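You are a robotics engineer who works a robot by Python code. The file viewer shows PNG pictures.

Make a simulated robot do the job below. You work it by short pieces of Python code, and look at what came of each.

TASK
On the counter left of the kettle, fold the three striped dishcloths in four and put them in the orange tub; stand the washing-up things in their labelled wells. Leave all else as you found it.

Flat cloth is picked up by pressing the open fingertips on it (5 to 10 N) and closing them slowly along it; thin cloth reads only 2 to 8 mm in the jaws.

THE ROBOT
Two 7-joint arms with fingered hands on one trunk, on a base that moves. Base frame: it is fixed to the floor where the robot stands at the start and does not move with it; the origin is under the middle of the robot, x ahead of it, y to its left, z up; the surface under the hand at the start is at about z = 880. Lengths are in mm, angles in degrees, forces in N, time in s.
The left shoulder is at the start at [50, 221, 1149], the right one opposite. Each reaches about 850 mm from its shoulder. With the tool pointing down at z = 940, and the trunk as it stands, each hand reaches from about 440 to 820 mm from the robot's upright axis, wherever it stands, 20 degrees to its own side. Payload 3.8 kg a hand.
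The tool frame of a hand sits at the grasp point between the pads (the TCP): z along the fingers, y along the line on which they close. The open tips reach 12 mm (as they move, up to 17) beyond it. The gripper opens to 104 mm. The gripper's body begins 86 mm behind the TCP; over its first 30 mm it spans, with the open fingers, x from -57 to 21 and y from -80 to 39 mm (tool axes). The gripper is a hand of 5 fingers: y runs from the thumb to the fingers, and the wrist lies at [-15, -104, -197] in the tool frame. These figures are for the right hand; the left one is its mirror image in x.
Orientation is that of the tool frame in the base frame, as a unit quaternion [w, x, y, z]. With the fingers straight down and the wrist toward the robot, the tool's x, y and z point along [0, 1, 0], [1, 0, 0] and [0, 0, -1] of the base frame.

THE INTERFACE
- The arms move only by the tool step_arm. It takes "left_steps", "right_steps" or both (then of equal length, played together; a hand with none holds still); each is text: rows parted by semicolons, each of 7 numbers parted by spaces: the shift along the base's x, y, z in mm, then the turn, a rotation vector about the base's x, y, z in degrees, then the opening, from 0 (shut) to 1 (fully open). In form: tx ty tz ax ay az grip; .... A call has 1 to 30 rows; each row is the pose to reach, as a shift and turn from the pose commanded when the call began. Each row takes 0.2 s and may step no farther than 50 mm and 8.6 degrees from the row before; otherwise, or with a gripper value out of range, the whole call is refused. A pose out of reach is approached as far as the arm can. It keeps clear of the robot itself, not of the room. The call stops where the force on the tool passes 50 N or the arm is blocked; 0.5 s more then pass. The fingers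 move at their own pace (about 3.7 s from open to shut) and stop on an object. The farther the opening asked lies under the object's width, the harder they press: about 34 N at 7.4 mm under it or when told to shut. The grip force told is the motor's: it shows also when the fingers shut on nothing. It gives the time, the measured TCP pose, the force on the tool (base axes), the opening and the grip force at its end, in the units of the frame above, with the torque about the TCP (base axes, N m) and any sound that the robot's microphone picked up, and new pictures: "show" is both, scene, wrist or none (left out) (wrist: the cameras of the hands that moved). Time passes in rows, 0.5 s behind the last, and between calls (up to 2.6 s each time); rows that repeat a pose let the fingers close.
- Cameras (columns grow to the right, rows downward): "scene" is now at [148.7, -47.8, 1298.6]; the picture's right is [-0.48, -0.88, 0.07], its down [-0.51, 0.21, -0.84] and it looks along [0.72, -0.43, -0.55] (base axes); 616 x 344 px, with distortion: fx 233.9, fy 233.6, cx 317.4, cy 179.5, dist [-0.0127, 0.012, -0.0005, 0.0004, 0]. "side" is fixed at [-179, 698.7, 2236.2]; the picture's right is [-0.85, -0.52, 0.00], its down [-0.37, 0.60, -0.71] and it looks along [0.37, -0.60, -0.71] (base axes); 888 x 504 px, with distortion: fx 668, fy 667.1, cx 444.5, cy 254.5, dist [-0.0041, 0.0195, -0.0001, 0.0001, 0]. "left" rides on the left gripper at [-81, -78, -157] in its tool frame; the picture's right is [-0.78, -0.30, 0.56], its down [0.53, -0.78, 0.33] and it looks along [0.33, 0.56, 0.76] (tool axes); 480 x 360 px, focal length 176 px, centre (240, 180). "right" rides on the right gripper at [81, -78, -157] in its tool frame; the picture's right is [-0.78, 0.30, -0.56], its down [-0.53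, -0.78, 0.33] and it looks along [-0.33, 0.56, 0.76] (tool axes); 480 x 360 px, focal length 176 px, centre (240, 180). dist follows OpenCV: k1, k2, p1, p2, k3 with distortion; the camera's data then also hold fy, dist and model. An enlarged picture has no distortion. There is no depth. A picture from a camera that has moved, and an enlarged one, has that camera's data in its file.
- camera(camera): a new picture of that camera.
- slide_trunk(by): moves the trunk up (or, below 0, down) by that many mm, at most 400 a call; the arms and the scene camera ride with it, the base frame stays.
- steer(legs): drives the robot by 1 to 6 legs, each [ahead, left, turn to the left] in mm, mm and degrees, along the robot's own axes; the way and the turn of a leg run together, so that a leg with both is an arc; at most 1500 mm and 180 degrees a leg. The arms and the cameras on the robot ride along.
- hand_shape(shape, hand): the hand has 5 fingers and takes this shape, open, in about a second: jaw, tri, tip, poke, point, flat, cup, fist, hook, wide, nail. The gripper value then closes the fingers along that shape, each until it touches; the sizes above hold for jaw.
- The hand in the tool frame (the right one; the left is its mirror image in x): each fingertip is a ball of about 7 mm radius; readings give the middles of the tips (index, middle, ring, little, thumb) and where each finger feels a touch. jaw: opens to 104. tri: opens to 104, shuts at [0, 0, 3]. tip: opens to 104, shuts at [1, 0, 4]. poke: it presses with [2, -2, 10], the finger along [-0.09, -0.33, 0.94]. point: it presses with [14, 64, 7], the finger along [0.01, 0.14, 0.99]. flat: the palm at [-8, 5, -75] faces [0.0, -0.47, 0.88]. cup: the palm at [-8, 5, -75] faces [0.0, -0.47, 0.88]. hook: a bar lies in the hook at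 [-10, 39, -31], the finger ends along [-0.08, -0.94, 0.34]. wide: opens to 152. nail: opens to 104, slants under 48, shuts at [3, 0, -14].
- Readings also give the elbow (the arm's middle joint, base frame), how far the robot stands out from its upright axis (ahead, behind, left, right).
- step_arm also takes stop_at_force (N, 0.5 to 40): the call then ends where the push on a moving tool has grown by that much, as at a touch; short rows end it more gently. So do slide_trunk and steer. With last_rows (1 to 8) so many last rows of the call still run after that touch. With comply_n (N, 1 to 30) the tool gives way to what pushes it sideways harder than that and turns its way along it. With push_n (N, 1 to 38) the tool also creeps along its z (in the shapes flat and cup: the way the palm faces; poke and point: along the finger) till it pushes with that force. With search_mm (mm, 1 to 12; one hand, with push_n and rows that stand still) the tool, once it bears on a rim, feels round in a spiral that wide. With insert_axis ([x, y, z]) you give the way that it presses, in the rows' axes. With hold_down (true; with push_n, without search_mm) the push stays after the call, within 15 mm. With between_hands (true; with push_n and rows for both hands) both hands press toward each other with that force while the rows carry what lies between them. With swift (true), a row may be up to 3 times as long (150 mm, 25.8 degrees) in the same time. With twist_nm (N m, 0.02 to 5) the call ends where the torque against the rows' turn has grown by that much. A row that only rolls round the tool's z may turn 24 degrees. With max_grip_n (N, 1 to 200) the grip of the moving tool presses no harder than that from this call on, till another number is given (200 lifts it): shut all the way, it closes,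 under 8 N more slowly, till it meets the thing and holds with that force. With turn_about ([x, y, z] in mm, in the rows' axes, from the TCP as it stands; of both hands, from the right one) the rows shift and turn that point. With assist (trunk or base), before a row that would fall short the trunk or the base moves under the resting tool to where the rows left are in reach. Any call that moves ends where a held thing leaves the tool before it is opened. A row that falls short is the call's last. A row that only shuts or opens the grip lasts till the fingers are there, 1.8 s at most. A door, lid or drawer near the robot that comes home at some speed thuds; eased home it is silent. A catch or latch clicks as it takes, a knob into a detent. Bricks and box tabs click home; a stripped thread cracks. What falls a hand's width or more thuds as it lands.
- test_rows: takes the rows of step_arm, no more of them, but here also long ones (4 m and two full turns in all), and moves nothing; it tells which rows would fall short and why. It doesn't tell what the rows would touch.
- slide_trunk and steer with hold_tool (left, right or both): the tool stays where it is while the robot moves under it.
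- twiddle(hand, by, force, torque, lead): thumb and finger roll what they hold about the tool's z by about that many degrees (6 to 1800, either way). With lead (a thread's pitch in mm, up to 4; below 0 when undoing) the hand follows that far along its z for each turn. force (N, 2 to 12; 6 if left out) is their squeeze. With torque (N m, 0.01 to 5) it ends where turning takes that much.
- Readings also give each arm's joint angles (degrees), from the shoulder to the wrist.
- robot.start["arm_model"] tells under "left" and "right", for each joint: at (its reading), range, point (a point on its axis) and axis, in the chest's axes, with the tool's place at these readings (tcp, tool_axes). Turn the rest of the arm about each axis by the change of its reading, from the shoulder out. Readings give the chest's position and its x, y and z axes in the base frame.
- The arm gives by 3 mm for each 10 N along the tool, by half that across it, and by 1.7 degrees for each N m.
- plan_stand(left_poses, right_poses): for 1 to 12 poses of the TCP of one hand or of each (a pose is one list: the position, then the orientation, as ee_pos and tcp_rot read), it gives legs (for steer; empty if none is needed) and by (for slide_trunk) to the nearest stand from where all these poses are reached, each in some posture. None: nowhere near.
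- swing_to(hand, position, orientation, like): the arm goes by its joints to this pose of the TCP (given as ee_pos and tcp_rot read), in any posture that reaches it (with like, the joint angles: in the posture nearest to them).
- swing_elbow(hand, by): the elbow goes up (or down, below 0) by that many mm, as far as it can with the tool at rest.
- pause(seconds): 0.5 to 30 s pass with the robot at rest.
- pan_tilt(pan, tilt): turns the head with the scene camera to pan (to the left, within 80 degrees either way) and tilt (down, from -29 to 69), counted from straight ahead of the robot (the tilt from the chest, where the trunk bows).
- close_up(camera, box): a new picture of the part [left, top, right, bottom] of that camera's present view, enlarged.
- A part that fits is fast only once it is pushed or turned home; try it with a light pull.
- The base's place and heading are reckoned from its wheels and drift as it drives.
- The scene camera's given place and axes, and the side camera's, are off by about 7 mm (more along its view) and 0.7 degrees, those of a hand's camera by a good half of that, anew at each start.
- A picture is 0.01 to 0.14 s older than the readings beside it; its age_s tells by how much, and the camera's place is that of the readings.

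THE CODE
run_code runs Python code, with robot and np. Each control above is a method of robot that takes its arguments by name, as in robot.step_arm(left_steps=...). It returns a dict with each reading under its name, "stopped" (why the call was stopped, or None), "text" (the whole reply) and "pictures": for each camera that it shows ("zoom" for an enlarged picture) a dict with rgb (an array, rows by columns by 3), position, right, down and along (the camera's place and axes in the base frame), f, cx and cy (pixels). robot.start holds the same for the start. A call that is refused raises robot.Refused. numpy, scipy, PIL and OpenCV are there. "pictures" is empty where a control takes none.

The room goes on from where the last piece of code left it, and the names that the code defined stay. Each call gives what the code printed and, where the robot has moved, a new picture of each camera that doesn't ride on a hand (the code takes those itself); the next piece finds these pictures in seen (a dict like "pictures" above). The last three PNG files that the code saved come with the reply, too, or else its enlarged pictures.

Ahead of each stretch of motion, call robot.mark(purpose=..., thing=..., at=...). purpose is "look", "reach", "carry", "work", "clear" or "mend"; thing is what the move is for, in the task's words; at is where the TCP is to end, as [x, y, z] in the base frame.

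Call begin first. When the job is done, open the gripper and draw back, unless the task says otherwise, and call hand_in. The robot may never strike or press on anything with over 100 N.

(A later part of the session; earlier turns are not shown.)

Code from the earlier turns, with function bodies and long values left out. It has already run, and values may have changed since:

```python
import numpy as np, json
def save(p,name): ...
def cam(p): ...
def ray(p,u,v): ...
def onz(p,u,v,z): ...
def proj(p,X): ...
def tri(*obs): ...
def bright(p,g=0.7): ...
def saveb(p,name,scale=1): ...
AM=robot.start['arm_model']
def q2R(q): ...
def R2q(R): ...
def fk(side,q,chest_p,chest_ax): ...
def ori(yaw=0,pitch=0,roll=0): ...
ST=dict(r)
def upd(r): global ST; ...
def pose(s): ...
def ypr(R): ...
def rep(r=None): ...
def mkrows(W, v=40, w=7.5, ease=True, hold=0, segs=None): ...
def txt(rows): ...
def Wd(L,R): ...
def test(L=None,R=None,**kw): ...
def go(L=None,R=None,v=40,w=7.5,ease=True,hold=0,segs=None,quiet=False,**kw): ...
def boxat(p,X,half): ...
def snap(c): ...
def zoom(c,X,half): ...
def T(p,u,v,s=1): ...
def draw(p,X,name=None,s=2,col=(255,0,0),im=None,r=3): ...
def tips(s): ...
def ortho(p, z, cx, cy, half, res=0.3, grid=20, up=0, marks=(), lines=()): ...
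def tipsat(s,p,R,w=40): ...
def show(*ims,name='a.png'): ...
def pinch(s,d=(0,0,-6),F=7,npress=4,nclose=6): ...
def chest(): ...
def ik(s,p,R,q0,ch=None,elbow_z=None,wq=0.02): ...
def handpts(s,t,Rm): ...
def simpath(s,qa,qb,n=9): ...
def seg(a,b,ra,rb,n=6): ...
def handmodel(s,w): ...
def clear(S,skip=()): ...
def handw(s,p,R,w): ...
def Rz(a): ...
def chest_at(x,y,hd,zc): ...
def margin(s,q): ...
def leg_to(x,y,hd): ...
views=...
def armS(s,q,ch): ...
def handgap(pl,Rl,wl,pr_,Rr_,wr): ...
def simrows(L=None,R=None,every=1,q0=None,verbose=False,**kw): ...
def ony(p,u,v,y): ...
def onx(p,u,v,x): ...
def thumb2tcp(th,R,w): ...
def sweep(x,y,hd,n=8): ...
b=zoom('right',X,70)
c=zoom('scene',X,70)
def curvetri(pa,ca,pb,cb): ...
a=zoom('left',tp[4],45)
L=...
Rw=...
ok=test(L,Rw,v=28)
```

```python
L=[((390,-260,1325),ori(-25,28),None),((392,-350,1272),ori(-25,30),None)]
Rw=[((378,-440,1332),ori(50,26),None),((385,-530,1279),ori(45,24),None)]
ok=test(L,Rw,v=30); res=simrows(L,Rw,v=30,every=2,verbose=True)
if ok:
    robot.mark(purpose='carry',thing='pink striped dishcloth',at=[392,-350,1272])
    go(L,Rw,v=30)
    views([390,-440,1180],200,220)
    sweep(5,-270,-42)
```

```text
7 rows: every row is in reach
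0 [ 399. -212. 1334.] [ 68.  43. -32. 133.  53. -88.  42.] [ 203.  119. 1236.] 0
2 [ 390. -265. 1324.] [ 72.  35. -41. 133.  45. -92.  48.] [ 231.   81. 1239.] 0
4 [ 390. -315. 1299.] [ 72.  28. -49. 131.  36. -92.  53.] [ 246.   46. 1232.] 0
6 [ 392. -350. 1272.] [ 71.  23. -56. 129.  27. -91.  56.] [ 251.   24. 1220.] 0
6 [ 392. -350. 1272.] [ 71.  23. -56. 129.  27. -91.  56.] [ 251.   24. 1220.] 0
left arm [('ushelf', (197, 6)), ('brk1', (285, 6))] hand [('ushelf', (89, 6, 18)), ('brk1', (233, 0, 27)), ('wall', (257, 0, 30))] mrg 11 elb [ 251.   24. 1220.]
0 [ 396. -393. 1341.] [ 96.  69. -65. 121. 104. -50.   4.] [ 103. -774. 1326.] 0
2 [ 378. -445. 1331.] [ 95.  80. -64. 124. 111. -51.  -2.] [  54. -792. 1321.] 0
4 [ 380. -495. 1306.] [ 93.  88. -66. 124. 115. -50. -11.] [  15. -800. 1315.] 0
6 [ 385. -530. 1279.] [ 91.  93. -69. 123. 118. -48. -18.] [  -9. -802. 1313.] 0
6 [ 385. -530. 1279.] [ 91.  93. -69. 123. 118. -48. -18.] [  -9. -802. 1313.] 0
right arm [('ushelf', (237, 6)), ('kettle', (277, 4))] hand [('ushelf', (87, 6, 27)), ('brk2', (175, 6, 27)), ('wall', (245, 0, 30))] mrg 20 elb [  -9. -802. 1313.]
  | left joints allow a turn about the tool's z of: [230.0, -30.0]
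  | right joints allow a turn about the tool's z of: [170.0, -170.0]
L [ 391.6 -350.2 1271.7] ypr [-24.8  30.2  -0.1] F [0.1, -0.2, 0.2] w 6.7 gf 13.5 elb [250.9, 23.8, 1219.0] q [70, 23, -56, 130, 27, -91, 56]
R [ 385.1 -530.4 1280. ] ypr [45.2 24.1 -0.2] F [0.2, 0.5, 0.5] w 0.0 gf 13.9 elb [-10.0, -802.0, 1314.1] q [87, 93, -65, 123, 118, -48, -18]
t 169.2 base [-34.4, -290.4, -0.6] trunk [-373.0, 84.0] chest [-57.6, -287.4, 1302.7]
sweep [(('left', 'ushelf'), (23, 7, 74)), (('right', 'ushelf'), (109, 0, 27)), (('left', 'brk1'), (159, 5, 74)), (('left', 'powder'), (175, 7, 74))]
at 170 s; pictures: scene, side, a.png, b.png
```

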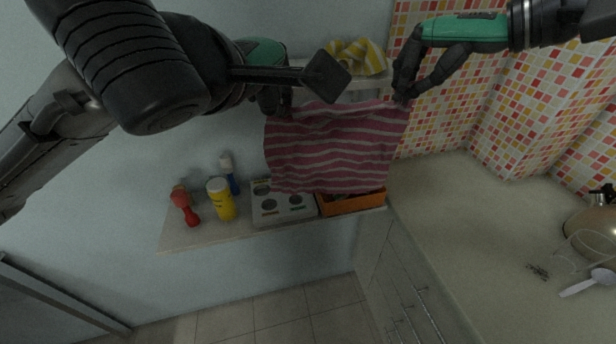

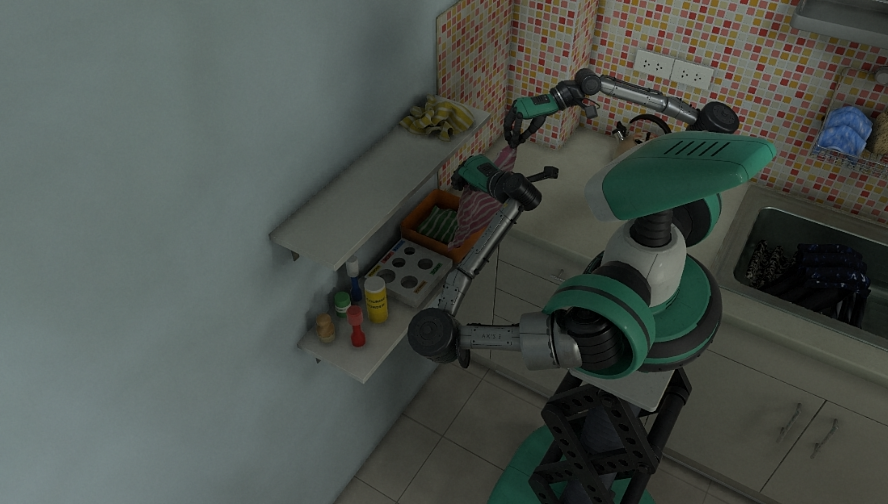

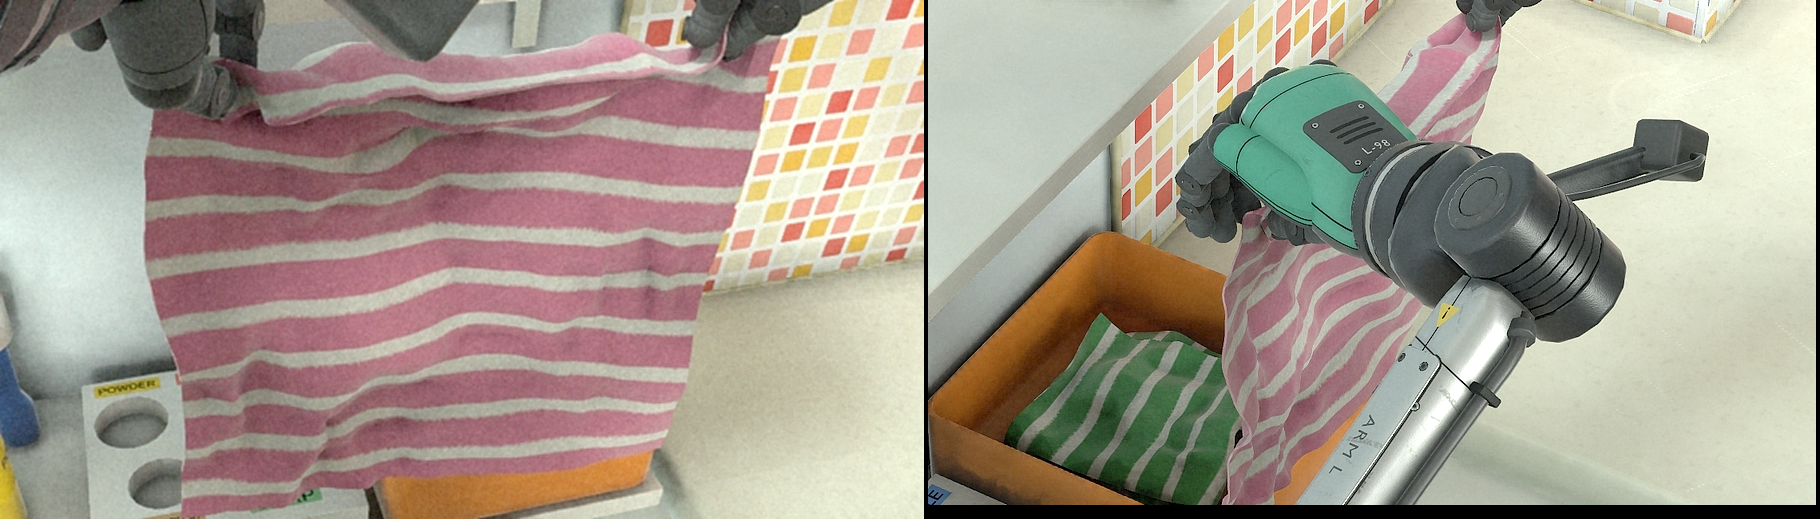

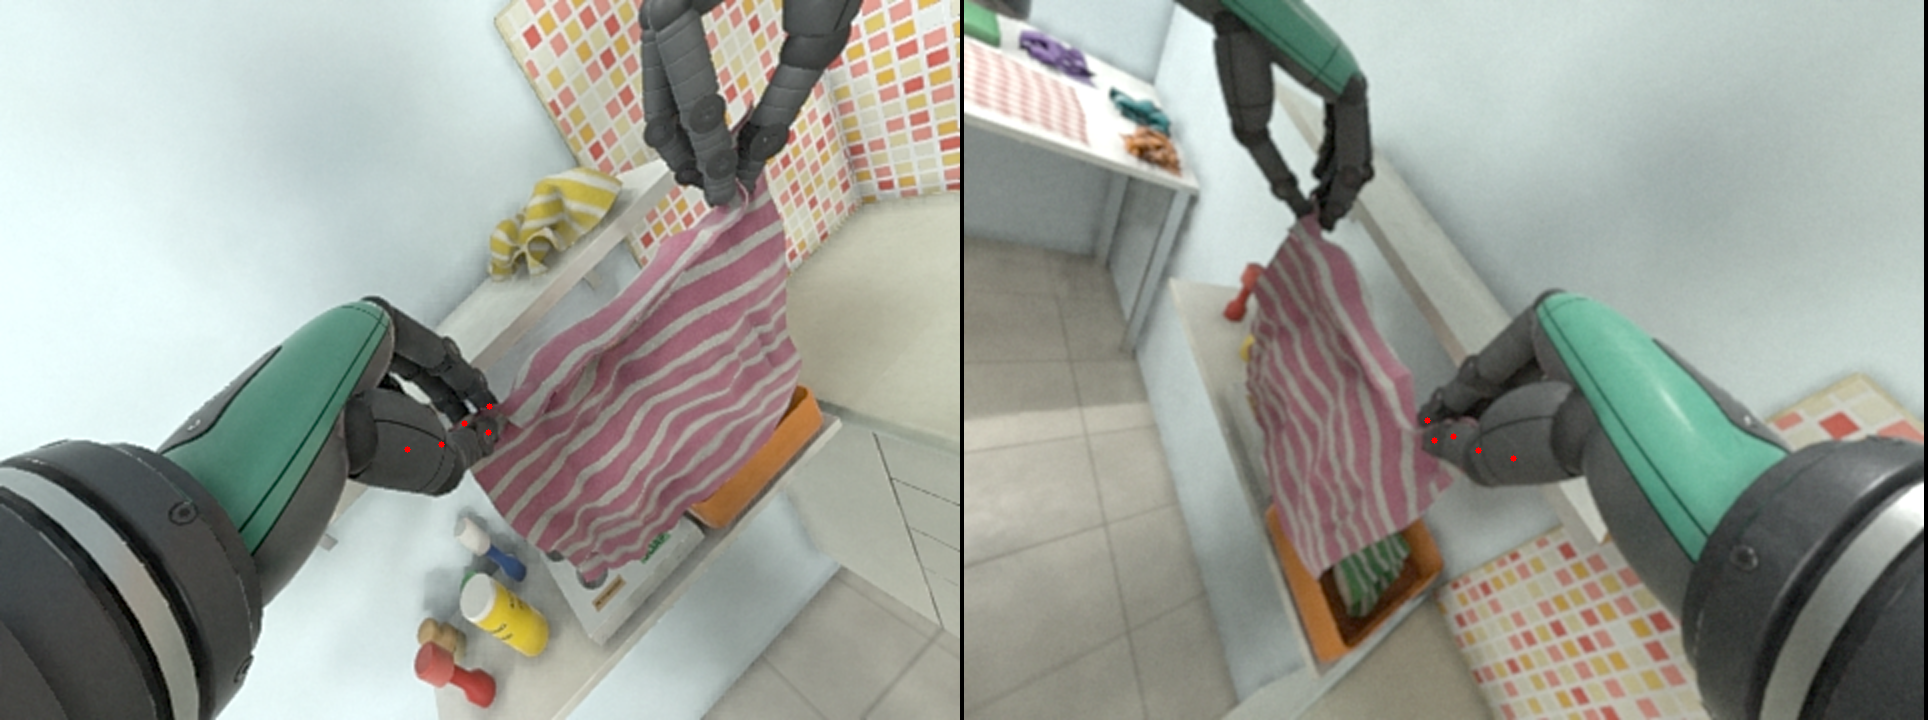

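```python
print(sweep(-2,-270,-42)); leg=leg_to(-2,-270,-42); print(leg)
robot.mark(purpose='carry',thing='pink striped dishcloth',at=[285,-597,1272])
r=robot.steer(legs=[leg]); rep(r)
pl,Rl=pose('left'); pr,Rr=pose('right')
views((pl+pr)/2-[0,0,110],200,220)
```

```text
sweep [(('left', 'ushelf'), (30, 7, 74)), (('right', 'ushelf'), (109, 0, 27)), (('left', 'brk1'), (164, 5, 74)), (('left', 'powder'), (178, 7, 74))]
30
[23.3, 31.5, -41.4]
L [ 279.8 -591.3 1272.1] ypr [-65.6  30.2  -0. ] F [-0.3, -0.4, 0.0] w 6.7 gf 14.2 elb [416.8, -216.0, 1219.0] q [70, 24, -56, 130, 27, -91, 56]
R [ 157.4 -723.8 1279.6] ypr [ 4.5 24.1 -0.2] F [0.5, -0.2, 0.5] w 0.0 gf 13.4 elb [-318.9, -672.1, 1314.1] q [87, 93, -65, 123, 118, -48, -18]
t 172.1 base [-2.8, -270.3, -41.6] trunk [-373.0, 83.0] chest [-20.1, -250.9, 1302.9]
at 173 s; pictures: scene, side, a.png, b.png
```

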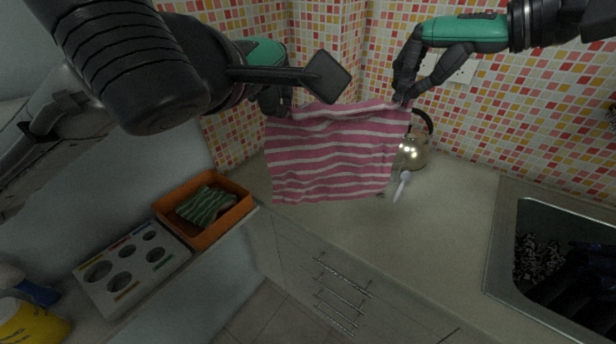

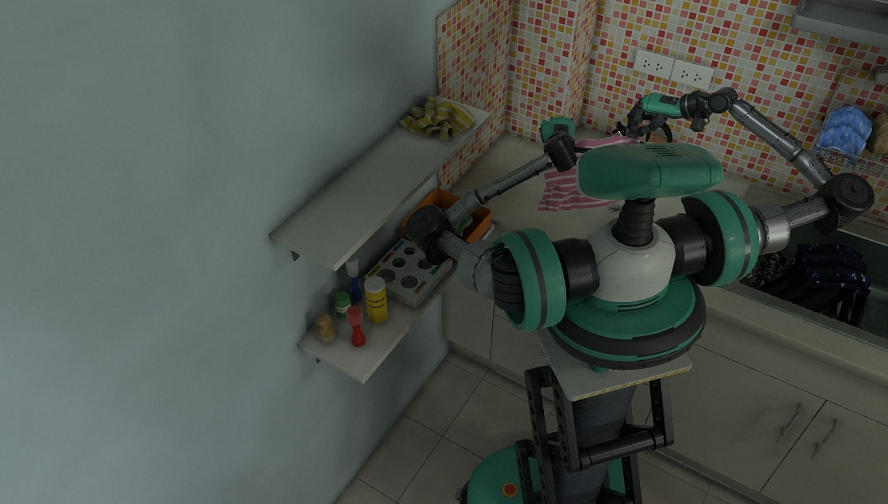

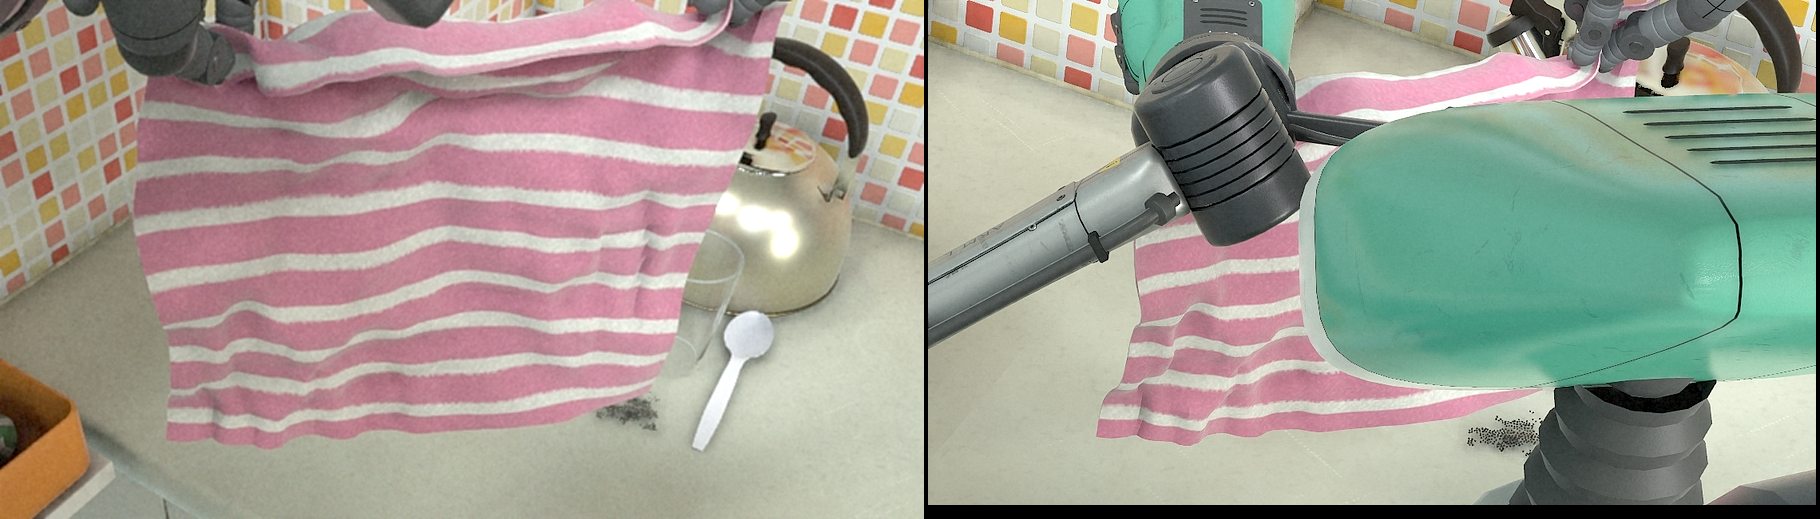

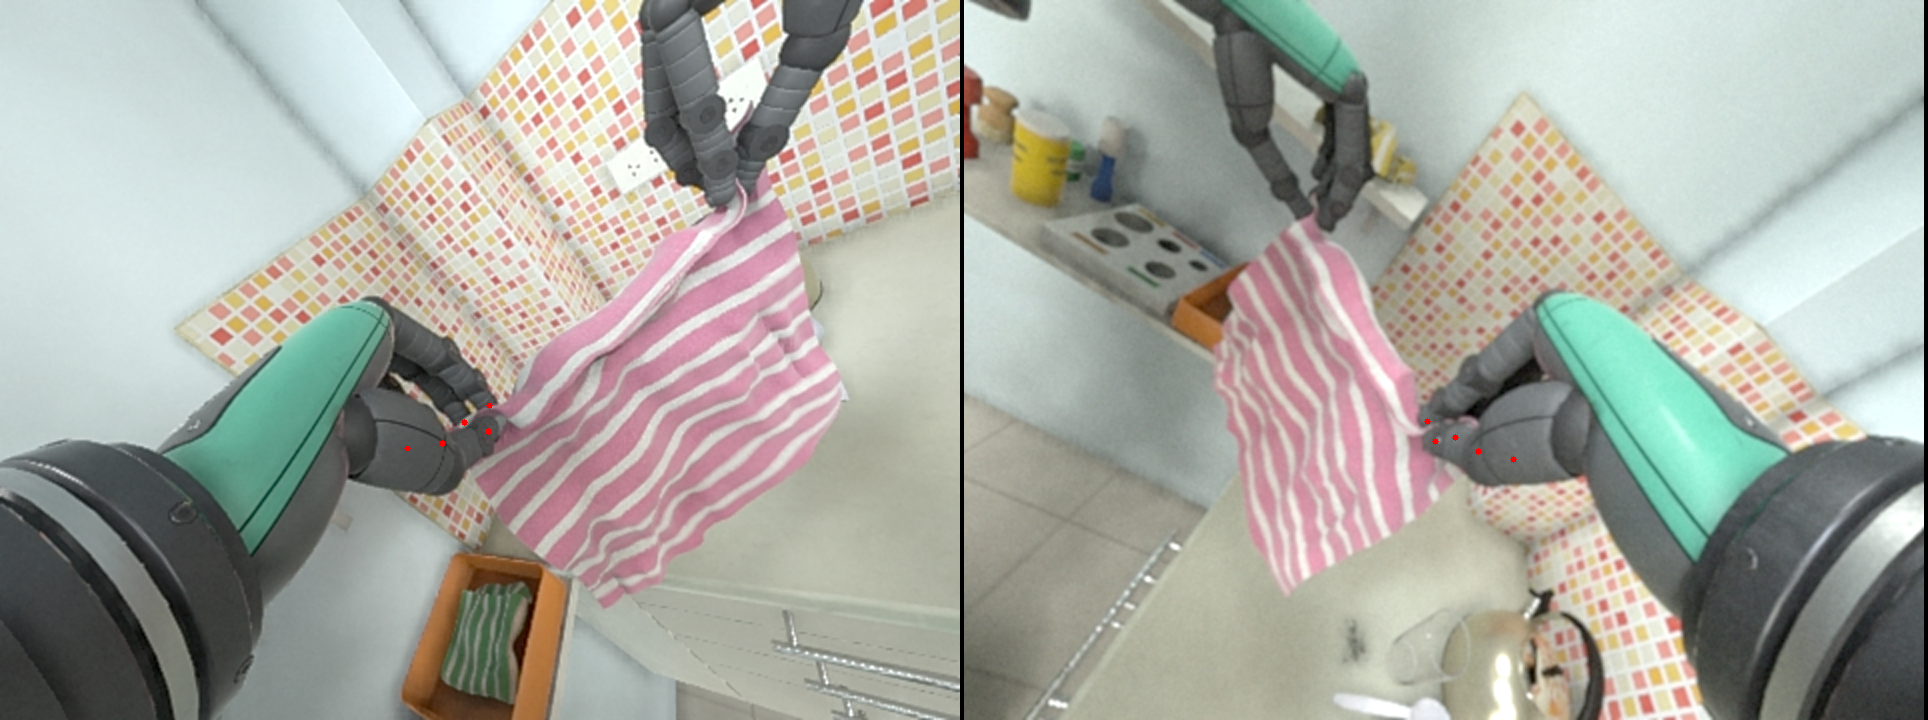

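```python
BL=tri(T(a,603,608,2),T(c,167,441,1.5)); BL2=tri(T(a,603,608,2),T(b,249,357,2)); BR=tri(T(a,847,398,2),T(b,323,595,2))
print(BL,BL2,BR,pl,pr)
u=(pl-pr); u[2]=0; u/=np.linalg.norm(u); nrm=np.array([u[1],-u[0],0])
for X,P in((BL2[0],pl),(BR[0],pr)): print(((X-P)@u).round(0),((X-P)@nrm).round(0),(X-P)[2].round(0))
a=zoom('left',pr,50); b=zoom('right',pl,50); c=zoom('scene',pl,50); d=zoom('scene',pr,50)
show(bright(a),bright(b),bright(c)); show(bright(d),name='b.png')
```

```text
(array([ 335.5, -579.3, 1042.8]), [4.1, 4.1]) (array([ 306.9, -568.4, 1074.3]), [6.2, 6.2]) (array([ 136.3, -737.8, 1078.1]), [0.2, 0.2]) [ 279.8 -591.3 1272.1] [ 157.4 -723.8 1279.6]
35.0 4.0 -198.0
-25.0 -6.0 -202.0
at 173 s; pictures: a.png, b.png
```

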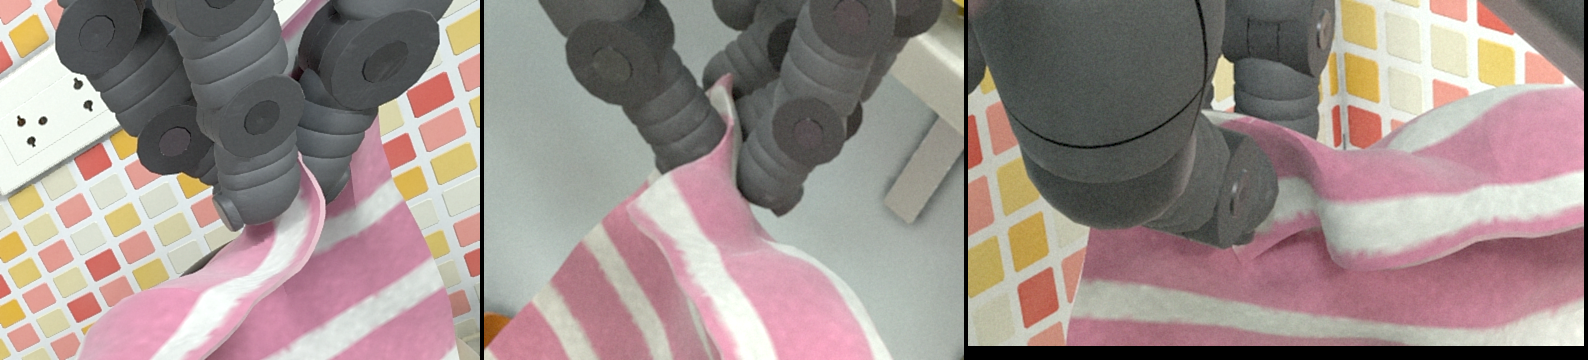

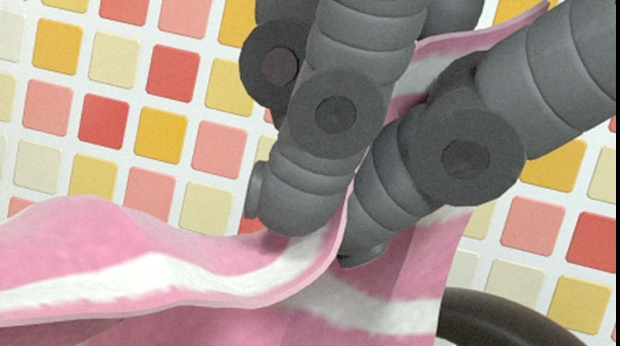

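```python
X=[325,-578,1055]
a=zoom('left',X,90); b=zoom('right',X,90); c=zoom('scene',X,90); d=zoom('side',X,120)
show(draw(a,[X]),draw(b,[X])); show(draw(c,[X],s=1.5),draw(d,[X],s=1),name='b.png')
```

```text
at 173 s; pictures: a.png, b.png
```

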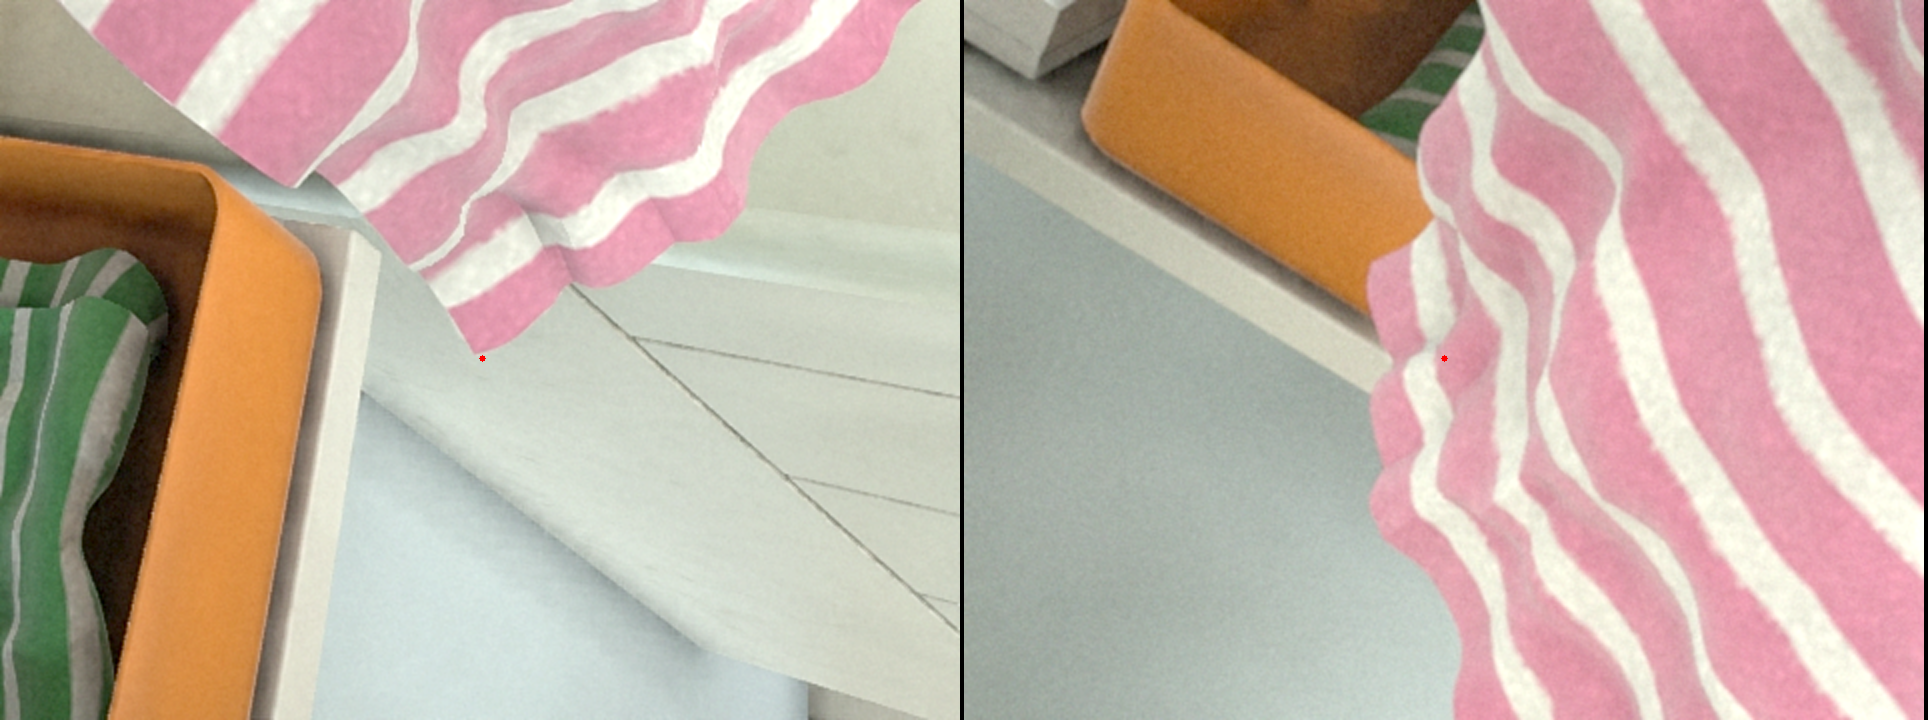

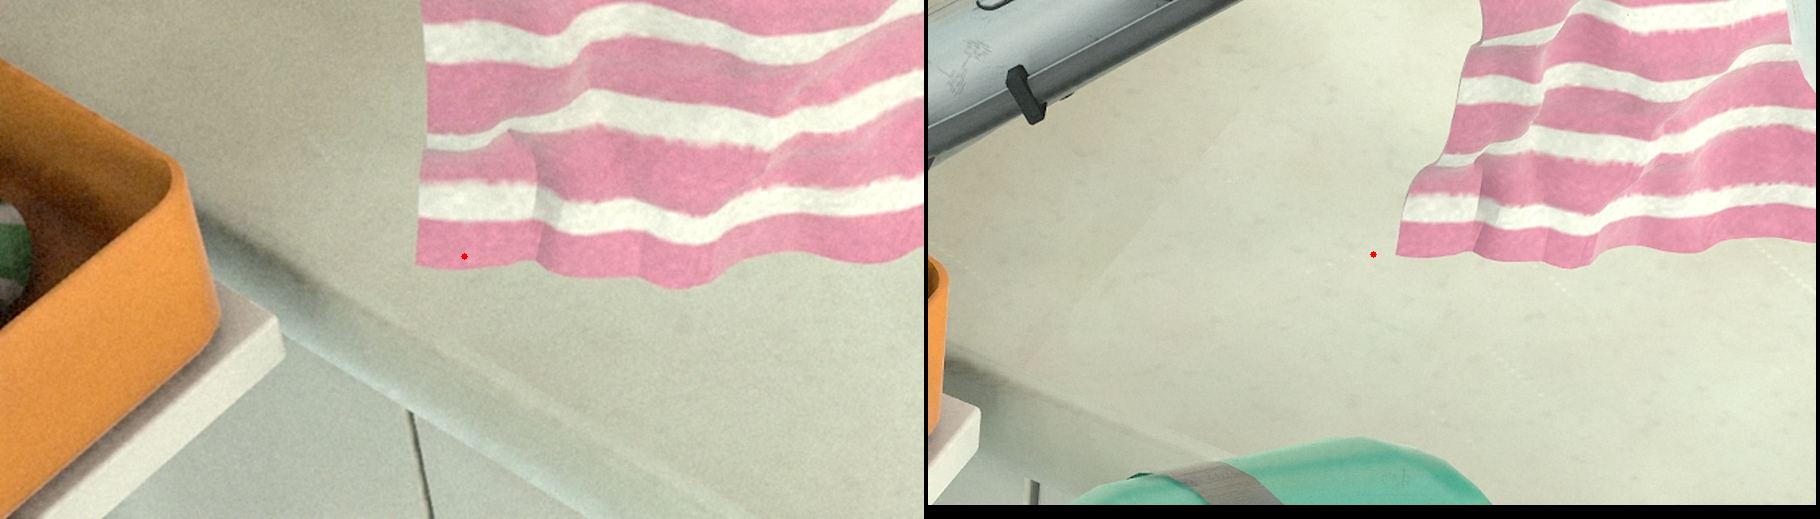

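```python
print(tri(T(a,477,355,2),T(b,1373-964,263,2)),tri(T(a,477,355,2),T(c,416,267,1.5)),tri(T(a,477,355,2),T(d,1397-928,255)),tri(T(c,416,267,1.5),T(d,1397-928,255)))
print('counter edge',onz(a,700,215,878) if 0 else '', [onz(a,u/2,v/2,878).round(0) for u,v in [(760,208),(940,232),(700,270),(940,300)]])
a=snap('left'); show(ortho(a,878,380,-680,170,res=0.4))
```

```text
(array([ 303.6, -567.5, 1091. ]), [1.7, 1.7]) (array([ 341.4, -582.9, 1034.8]), [3.6, 3.6]) (array([ 319.2, -575.8, 1061.6]), [2.6, 2.6]) (array([ 309.1, -553. , 1082.5]), [1.6, 1.6])
counter edge  [array([ 348., -676.,  878.]), array([ 303., -675.,  878.]), array([ 364., -658.,  878.]), array([ 304., -659.,  878.])]
at 173 s; pictures: a.png
```

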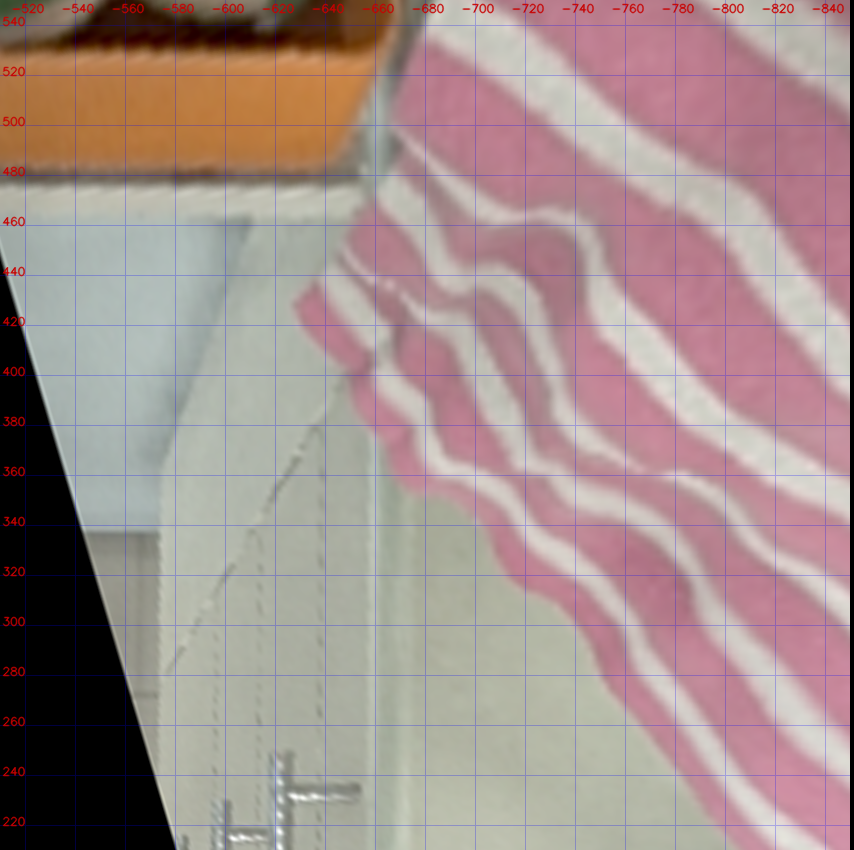

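```python
L=[((282,-635,1190),ori(-56,27),None),((285,-660,1110),ori(-46,22),None),((300,-662,1072),ori(-42,20),None),((350,-662,1025),ori(-38,19),None),((438,-662,968),ori(-32,18),None)]
Rw=[((225,-808,1196),ori(6,22),None),((280,-846,1116),ori(8,20),None),((300,-848,1078),ori(9,20),None),((350,-848,1031),ori(10,20),None),((438,-848,974),ori(10,22),None)]
for l,r_ in zip(L,Rw): print(np.linalg.norm(np.array(l[0])-r_[0]).round(0),handgap(np.array(l[0]),l[1],7,np.array(r_[0]),r_[1],0))
kw=dict(v=24,segs=[4,4,3,4,5])
ok=test(L,Rw,**kw); res=simrows(L,Rw,every=3,verbose=True,**kw); print(res)
if ok and min(res['left'])>25 and min(res['right'])>25:
    robot.mark(purpose='work',thing='pink striped dishcloth',at=[438,-662,968])
    go(L,Rw,**kw)
    views([370,-755,900],200,220)
```

```text
182.0 (np.float64(142.0), (np.int64(3), np.int64(3)))
186.0 (np.float64(117.0), (np.int64(65), np.int64(65)))
186.0 (np.float64(105.0), (np.int64(65), np.int64(65)))
186.0 (np.float64(94.0), (np.int64(65), np.int64(65)))
186.0 (np.float64(76.0), (np.int64(65), np.int64(65)))
24 rows: right hand would fall short: row 23, 24 (row 23: the arm is stretched; short by 6.0 mm and 0.0 degrees; the last pose is in reach with the trunk moved by -150.0 mm; with assist the robot looks for a place from which the rows are in reach)
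0 [ 280. -595. 1267.] [ 70.  23. -57. 129.  26. -91.  57.] [ 416. -218. 1218.] 0
3 [ 281. -617. 1229.] [ 68.  20. -63. 124.  18. -91.  61.] [ 405. -233. 1205.] 0
6 [ 282. -638. 1183.] [ 66.  16. -68. 118.  12. -93.  65.] [ 390. -248. 1191.] 0
9 [ 284. -657. 1126.] [ 63.  10. -73. 109.   7. -94.  71.] [ 369. -266. 1174.] 0
12 [ 293. -662. 1084.] [ 61.   9. -75. 103.   5. -94.  75.] [ 359. -268. 1161.] 0
15 [ 320. -662. 1049.] [ 59.  10. -76.  99.   3. -90.  77.] [ 360. -259. 1151.] 0
18 [ 363. -662. 1015.] [ 57.  13. -76.  93.   2. -85.  78.] [ 364. -247. 1146.] 0
21 [ 414. -662.  982.] [ 56.  14. -75.  85.   2. -78.  79.] [ 366. -241. 1143.] 0
23 [ 438. -662.  968.] [ 56.  14. -75.  81.   2. -75.  80.] [ 366. -240. 1143.] 0
left arm [('ushelf', (34, 0)), ('powder', (156, 21))] hand [('tubF', (31, 23, 18)), ('tubR', (31, 23, 18)), ('counter', (77, 23, 36))] mrg 15 elb [ 366. -240. 1143.]
0 [ 162. -732. 1274.] [ 86.  91. -65. 121. 118. -48. -19.] [-314. -676. 1313.] 0
3 [ 195. -776. 1236.] [ 83.  83. -69. 110. 117. -46. -27.] [-279. -699. 1304.] 0
6 [ 230. -813. 1189.] [ 79.  74. -71.  98. 117. -45. -35.] [-237. -718. 1289.] 0
9 [ 270. -842. 1132.] [ 75.  63. -72.  84. 118. -45. -44.] [-186. -730. 1269.] 0
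12 [ 293. -848. 1090.] [ 72.  57. -72.  77. 120. -44. -50.] [-158. -731. 1251.] 0
15 [ 321. -848. 1055.] [ 70.  50. -72.  69. 121. -43. -55.] [-125. -728. 1234.] 0
18 [ 363. -848. 1021.] [ 69.  39. -72.  55. 122. -43. -61.] [ -73. -717. 1218.] 0
21 [ 414. -848.  988.] [ 69.  21. -68.  28. 125. -47. -75.] [  10. -680. 1209.] 0
23 [ 438. -848.  974.] [ 71.  11. -65.  11. 128. -48. -84.] [  53. -650. 1216.] 8
right arm [('glass', (112, 23)), ('kettle', (115, 21))] hand [('counter', (82, 23, 36)), ('glass', (112, 23, 64)), ('kettle', (116, 23, 64))] mrg 9 elb [  53. -650. 1216.]
{'left': (34, 31), 'right': (112, 82)}
at 173 s; pictures: scene, side
```

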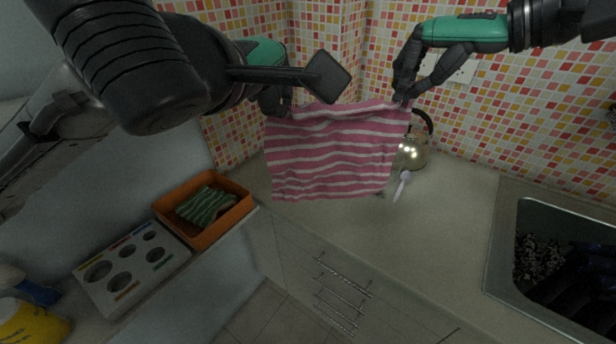

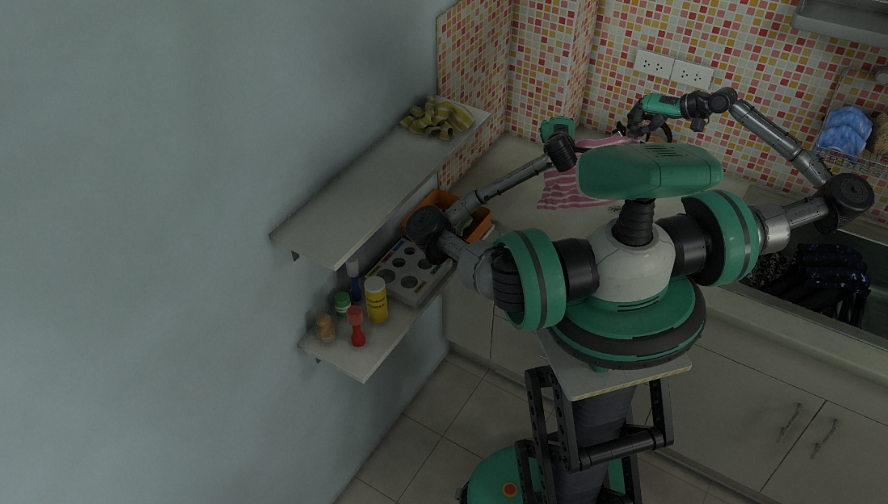

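```python
L=[((280,-635,1190),ori(-56,27),None),((281,-660,1110),ori(-46,22),None),((296,-662,1072),ori(-42,20),None),((345,-662,1025),ori(-38,19),None),((430,-662,970),ori(-32,18),None)]
Rw=[((225,-808,1196),ori(6,22),None),((277,-846,1116),ori(6,21),None),((296,-848,1078),ori(5,22),None),((345,-848,1031),ori(2,24),None),((430,-848,976),ori(-3,27),None)]
ok=test(L,Rw,**kw); res=simrows(L,Rw,every=4,verbose=True,**kw); print(res)
if ok and min(res['left'])>25 and min(res['right'])>25:
    robot.mark(purpose='work',thing='pink striped dishcloth',at=[430,-662,970])
    go(L,Rw,**kw)
    views([370,-755,900],200,220)
```

```text
23 rows: every row is in reach
0 [ 280. -595. 1266.] [ 70.  23. -57. 129.  26. -91.  57.] [ 416. -218. 1218.] 0
4 [ 280. -626. 1212.] [ 68.  18. -65. 122.  16. -92.  63.] [ 399. -240. 1200.] 0
8 [ 280. -654. 1137.] [ 64.  11. -72. 111.   8. -94.  70.] [ 372. -265. 1177.] 0
12 [ 293. -662. 1077.] [ 60.   8. -75. 103.   4. -94.  75.] [ 357. -269. 1158.] 0
16 [ 340. -662. 1029.] [ 58.  11. -76.  96.   3. -88.  78.] [ 361. -253. 1147.] 0
20 [ 406. -662.  984.] [ 56.  13. -76.  86.   2. -79.  80.] [ 364. -242. 1143.] 0
22 [ 430. -662.  970.] [ 56.  13. -75.  82.   2. -76.  80.] [ 365. -241. 1142.] 0
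left arm [('ushelf', (34, 0)), ('powder', (157, 20))] hand [('tubF', (38, 22, 18)), ('tubR', (38, 22, 18)), ('counter', (79, 22, 36))] mrg 15 elb [ 365. -241. 1142.]
0 [ 163. -732. 1274.] [ 86.  91. -65. 121. 118. -48. -19.] [-313. -677. 1313.] 0
4 [ 209. -792. 1218.] [ 81.  80. -69. 105. 117. -46. -30.] [-262. -708. 1298.] 0
8 [ 261. -838. 1143.] [ 76.  67. -72.  88. 117. -43. -41.] [-202. -728. 1273.] 0
12 [ 293. -848. 1083.] [ 70.  59. -73.  80. 119. -38. -47.] [-169. -730. 1248.] 0
16 [ 340. -848. 1035.] [ 66.  50. -73.  71. 118. -31. -50.] [-126. -725. 1222.] 0
20 [ 406. -848.  990.] [ 64.  35. -71.  54. 120. -26. -57.] [ -57. -703. 1192.] 0
22 [ 430. -848.  976.] [ 63.  28. -68.  45. 121. -26. -62.] [ -27. -688. 1184.] 0
right arm [('glass', (109, 22)), ('kettle', (146, 16))] hand [('counter', (84, 22, 36)), ('glass', (112, 22, 63)), ('kettle', (146, 16, 58))] mrg 23 elb [ -27. -688. 1184.]
{'left': (34, 38), 'right': (109, 84)}
  | left joints allow a turn about the tool's z of: [140.0, -70.0]
  | right joints allow a turn about the tool's z of: [10.0, -10.0]
L [ 430.3 -661.9  970.7] ypr [-31.8  18.1  -0.1] F [-0.5, -1.2, 0.0] w 6.7 gf 14.3 elb [364.1, -241.1, 1140.9] q [56, 13, -75, 82, 2, -76, 80]
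R [ 430.8 -847.3  976.2] ypr [-3.2 26.9 -0.3] F [0.6, 1.1, 0.6] w 0.0 gf 13.9 elb [-28.0, -689.9, 1185.0] q [63, 28, -69, 46, 121, -25, -61]
t 178.3 base [-2.8, -270.3, -41.5] trunk [-373.0, 83.0] chest [-20.1, -250.9, 1303.1]
at 178 s; pictures: scene, side, a.png, b.png
```

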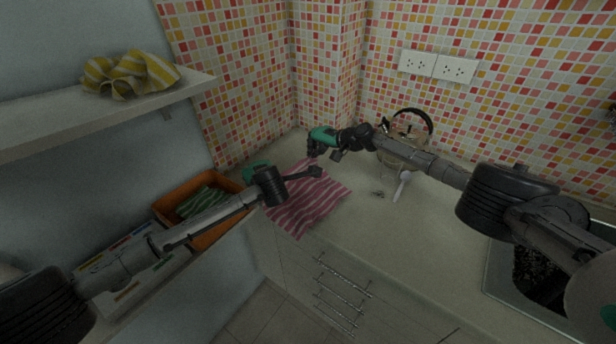

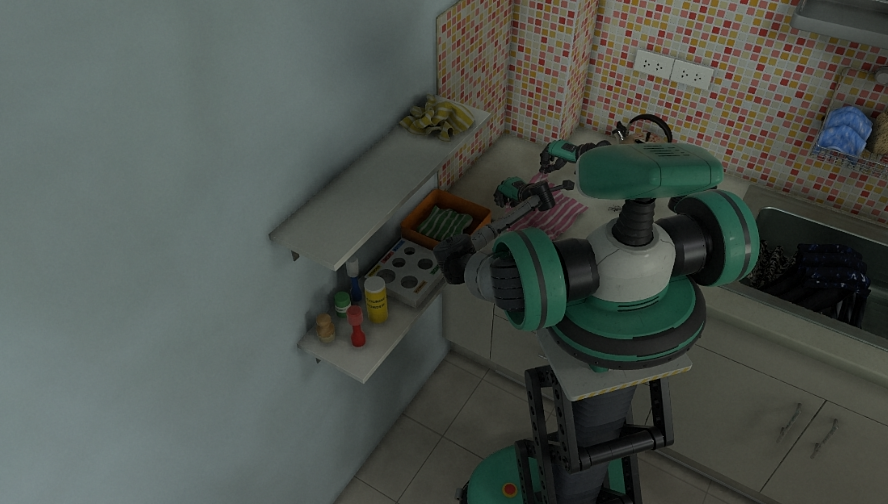

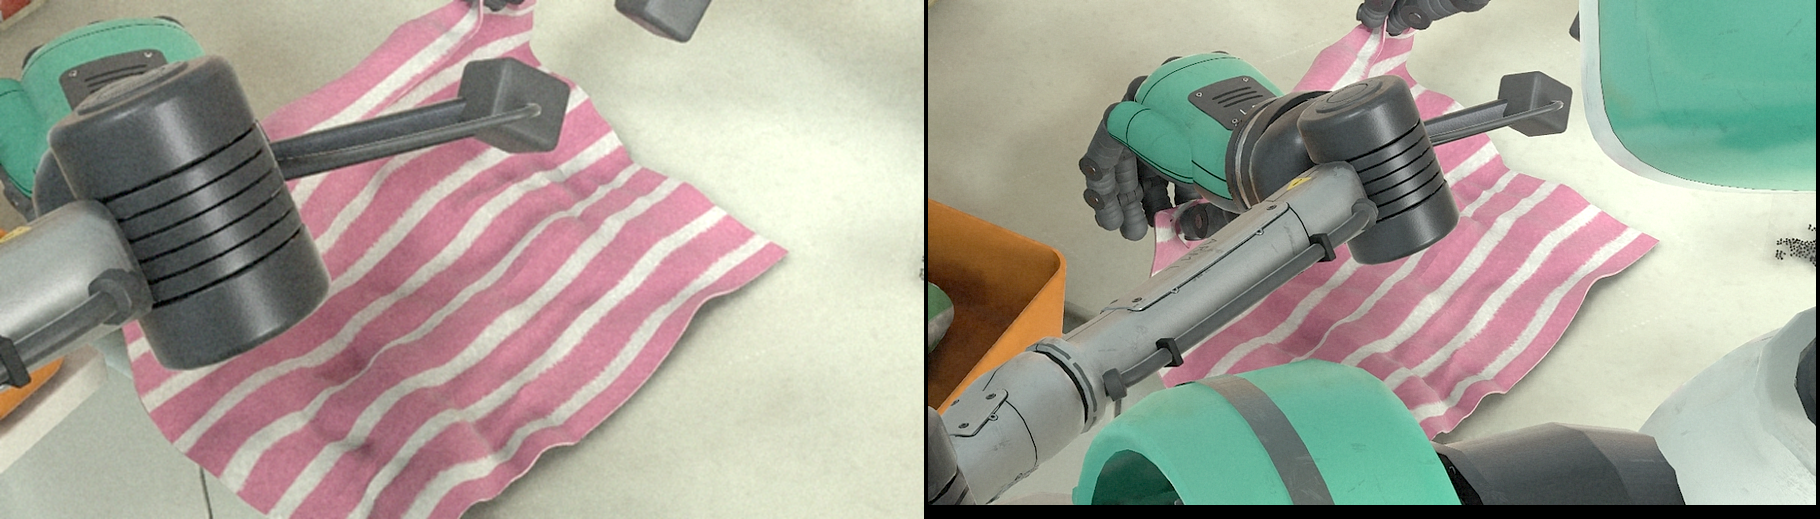

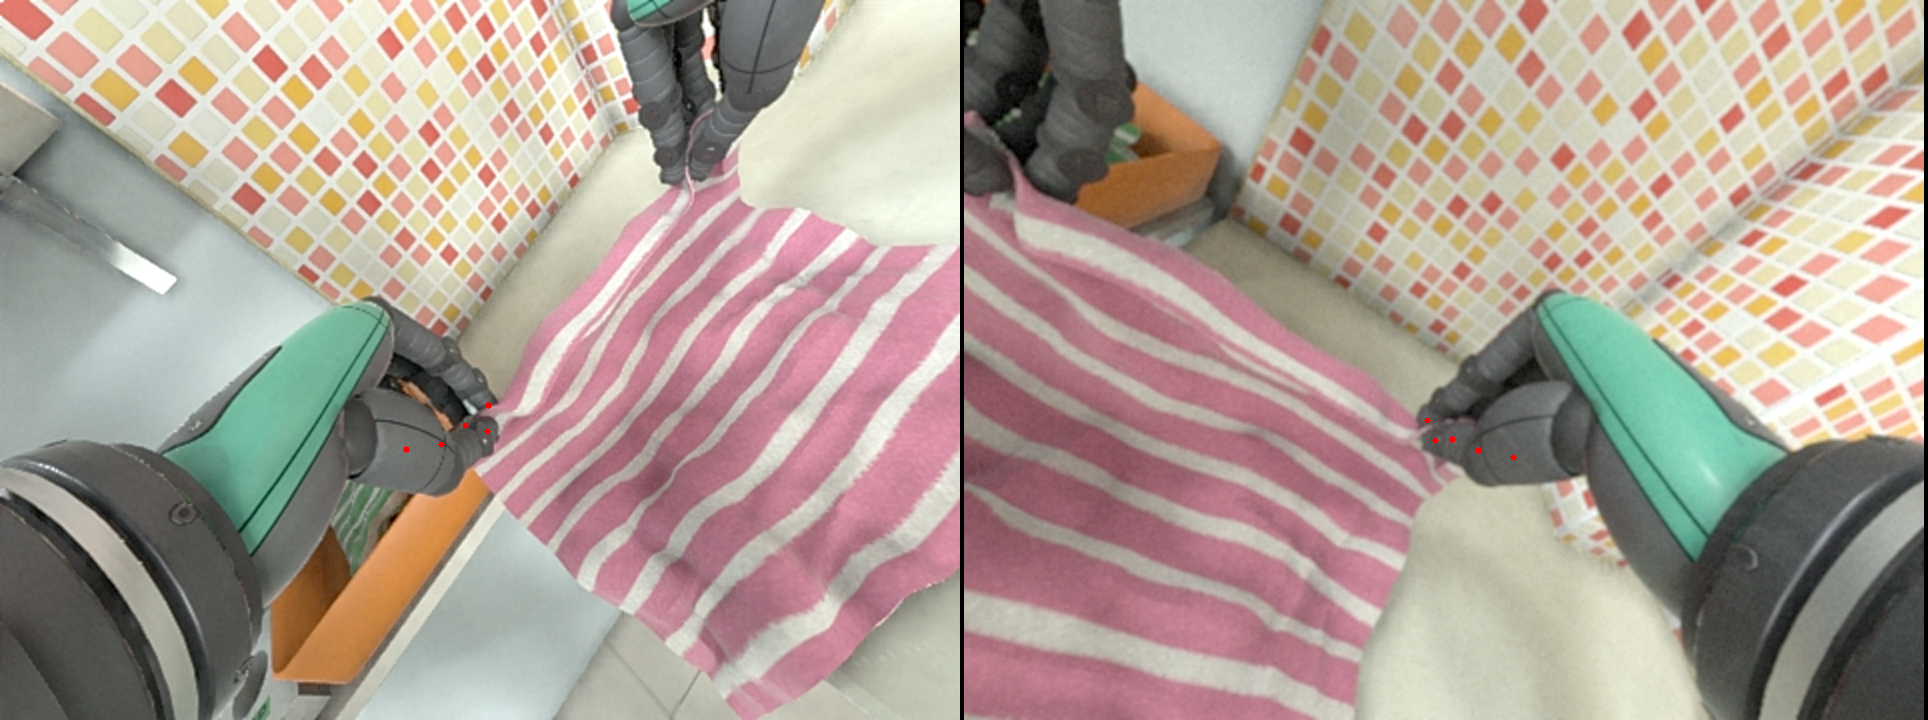

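```python
c=zoom('scene',[350,-750,890],220)
show(ortho(a,882,350,-750,170,res=0.55),ortho(b,882,350,-750,170,res=0.55),ortho(c,882,350,-750,170,res=0.55))
```

```text
at 178 s; pictures: a.png
```

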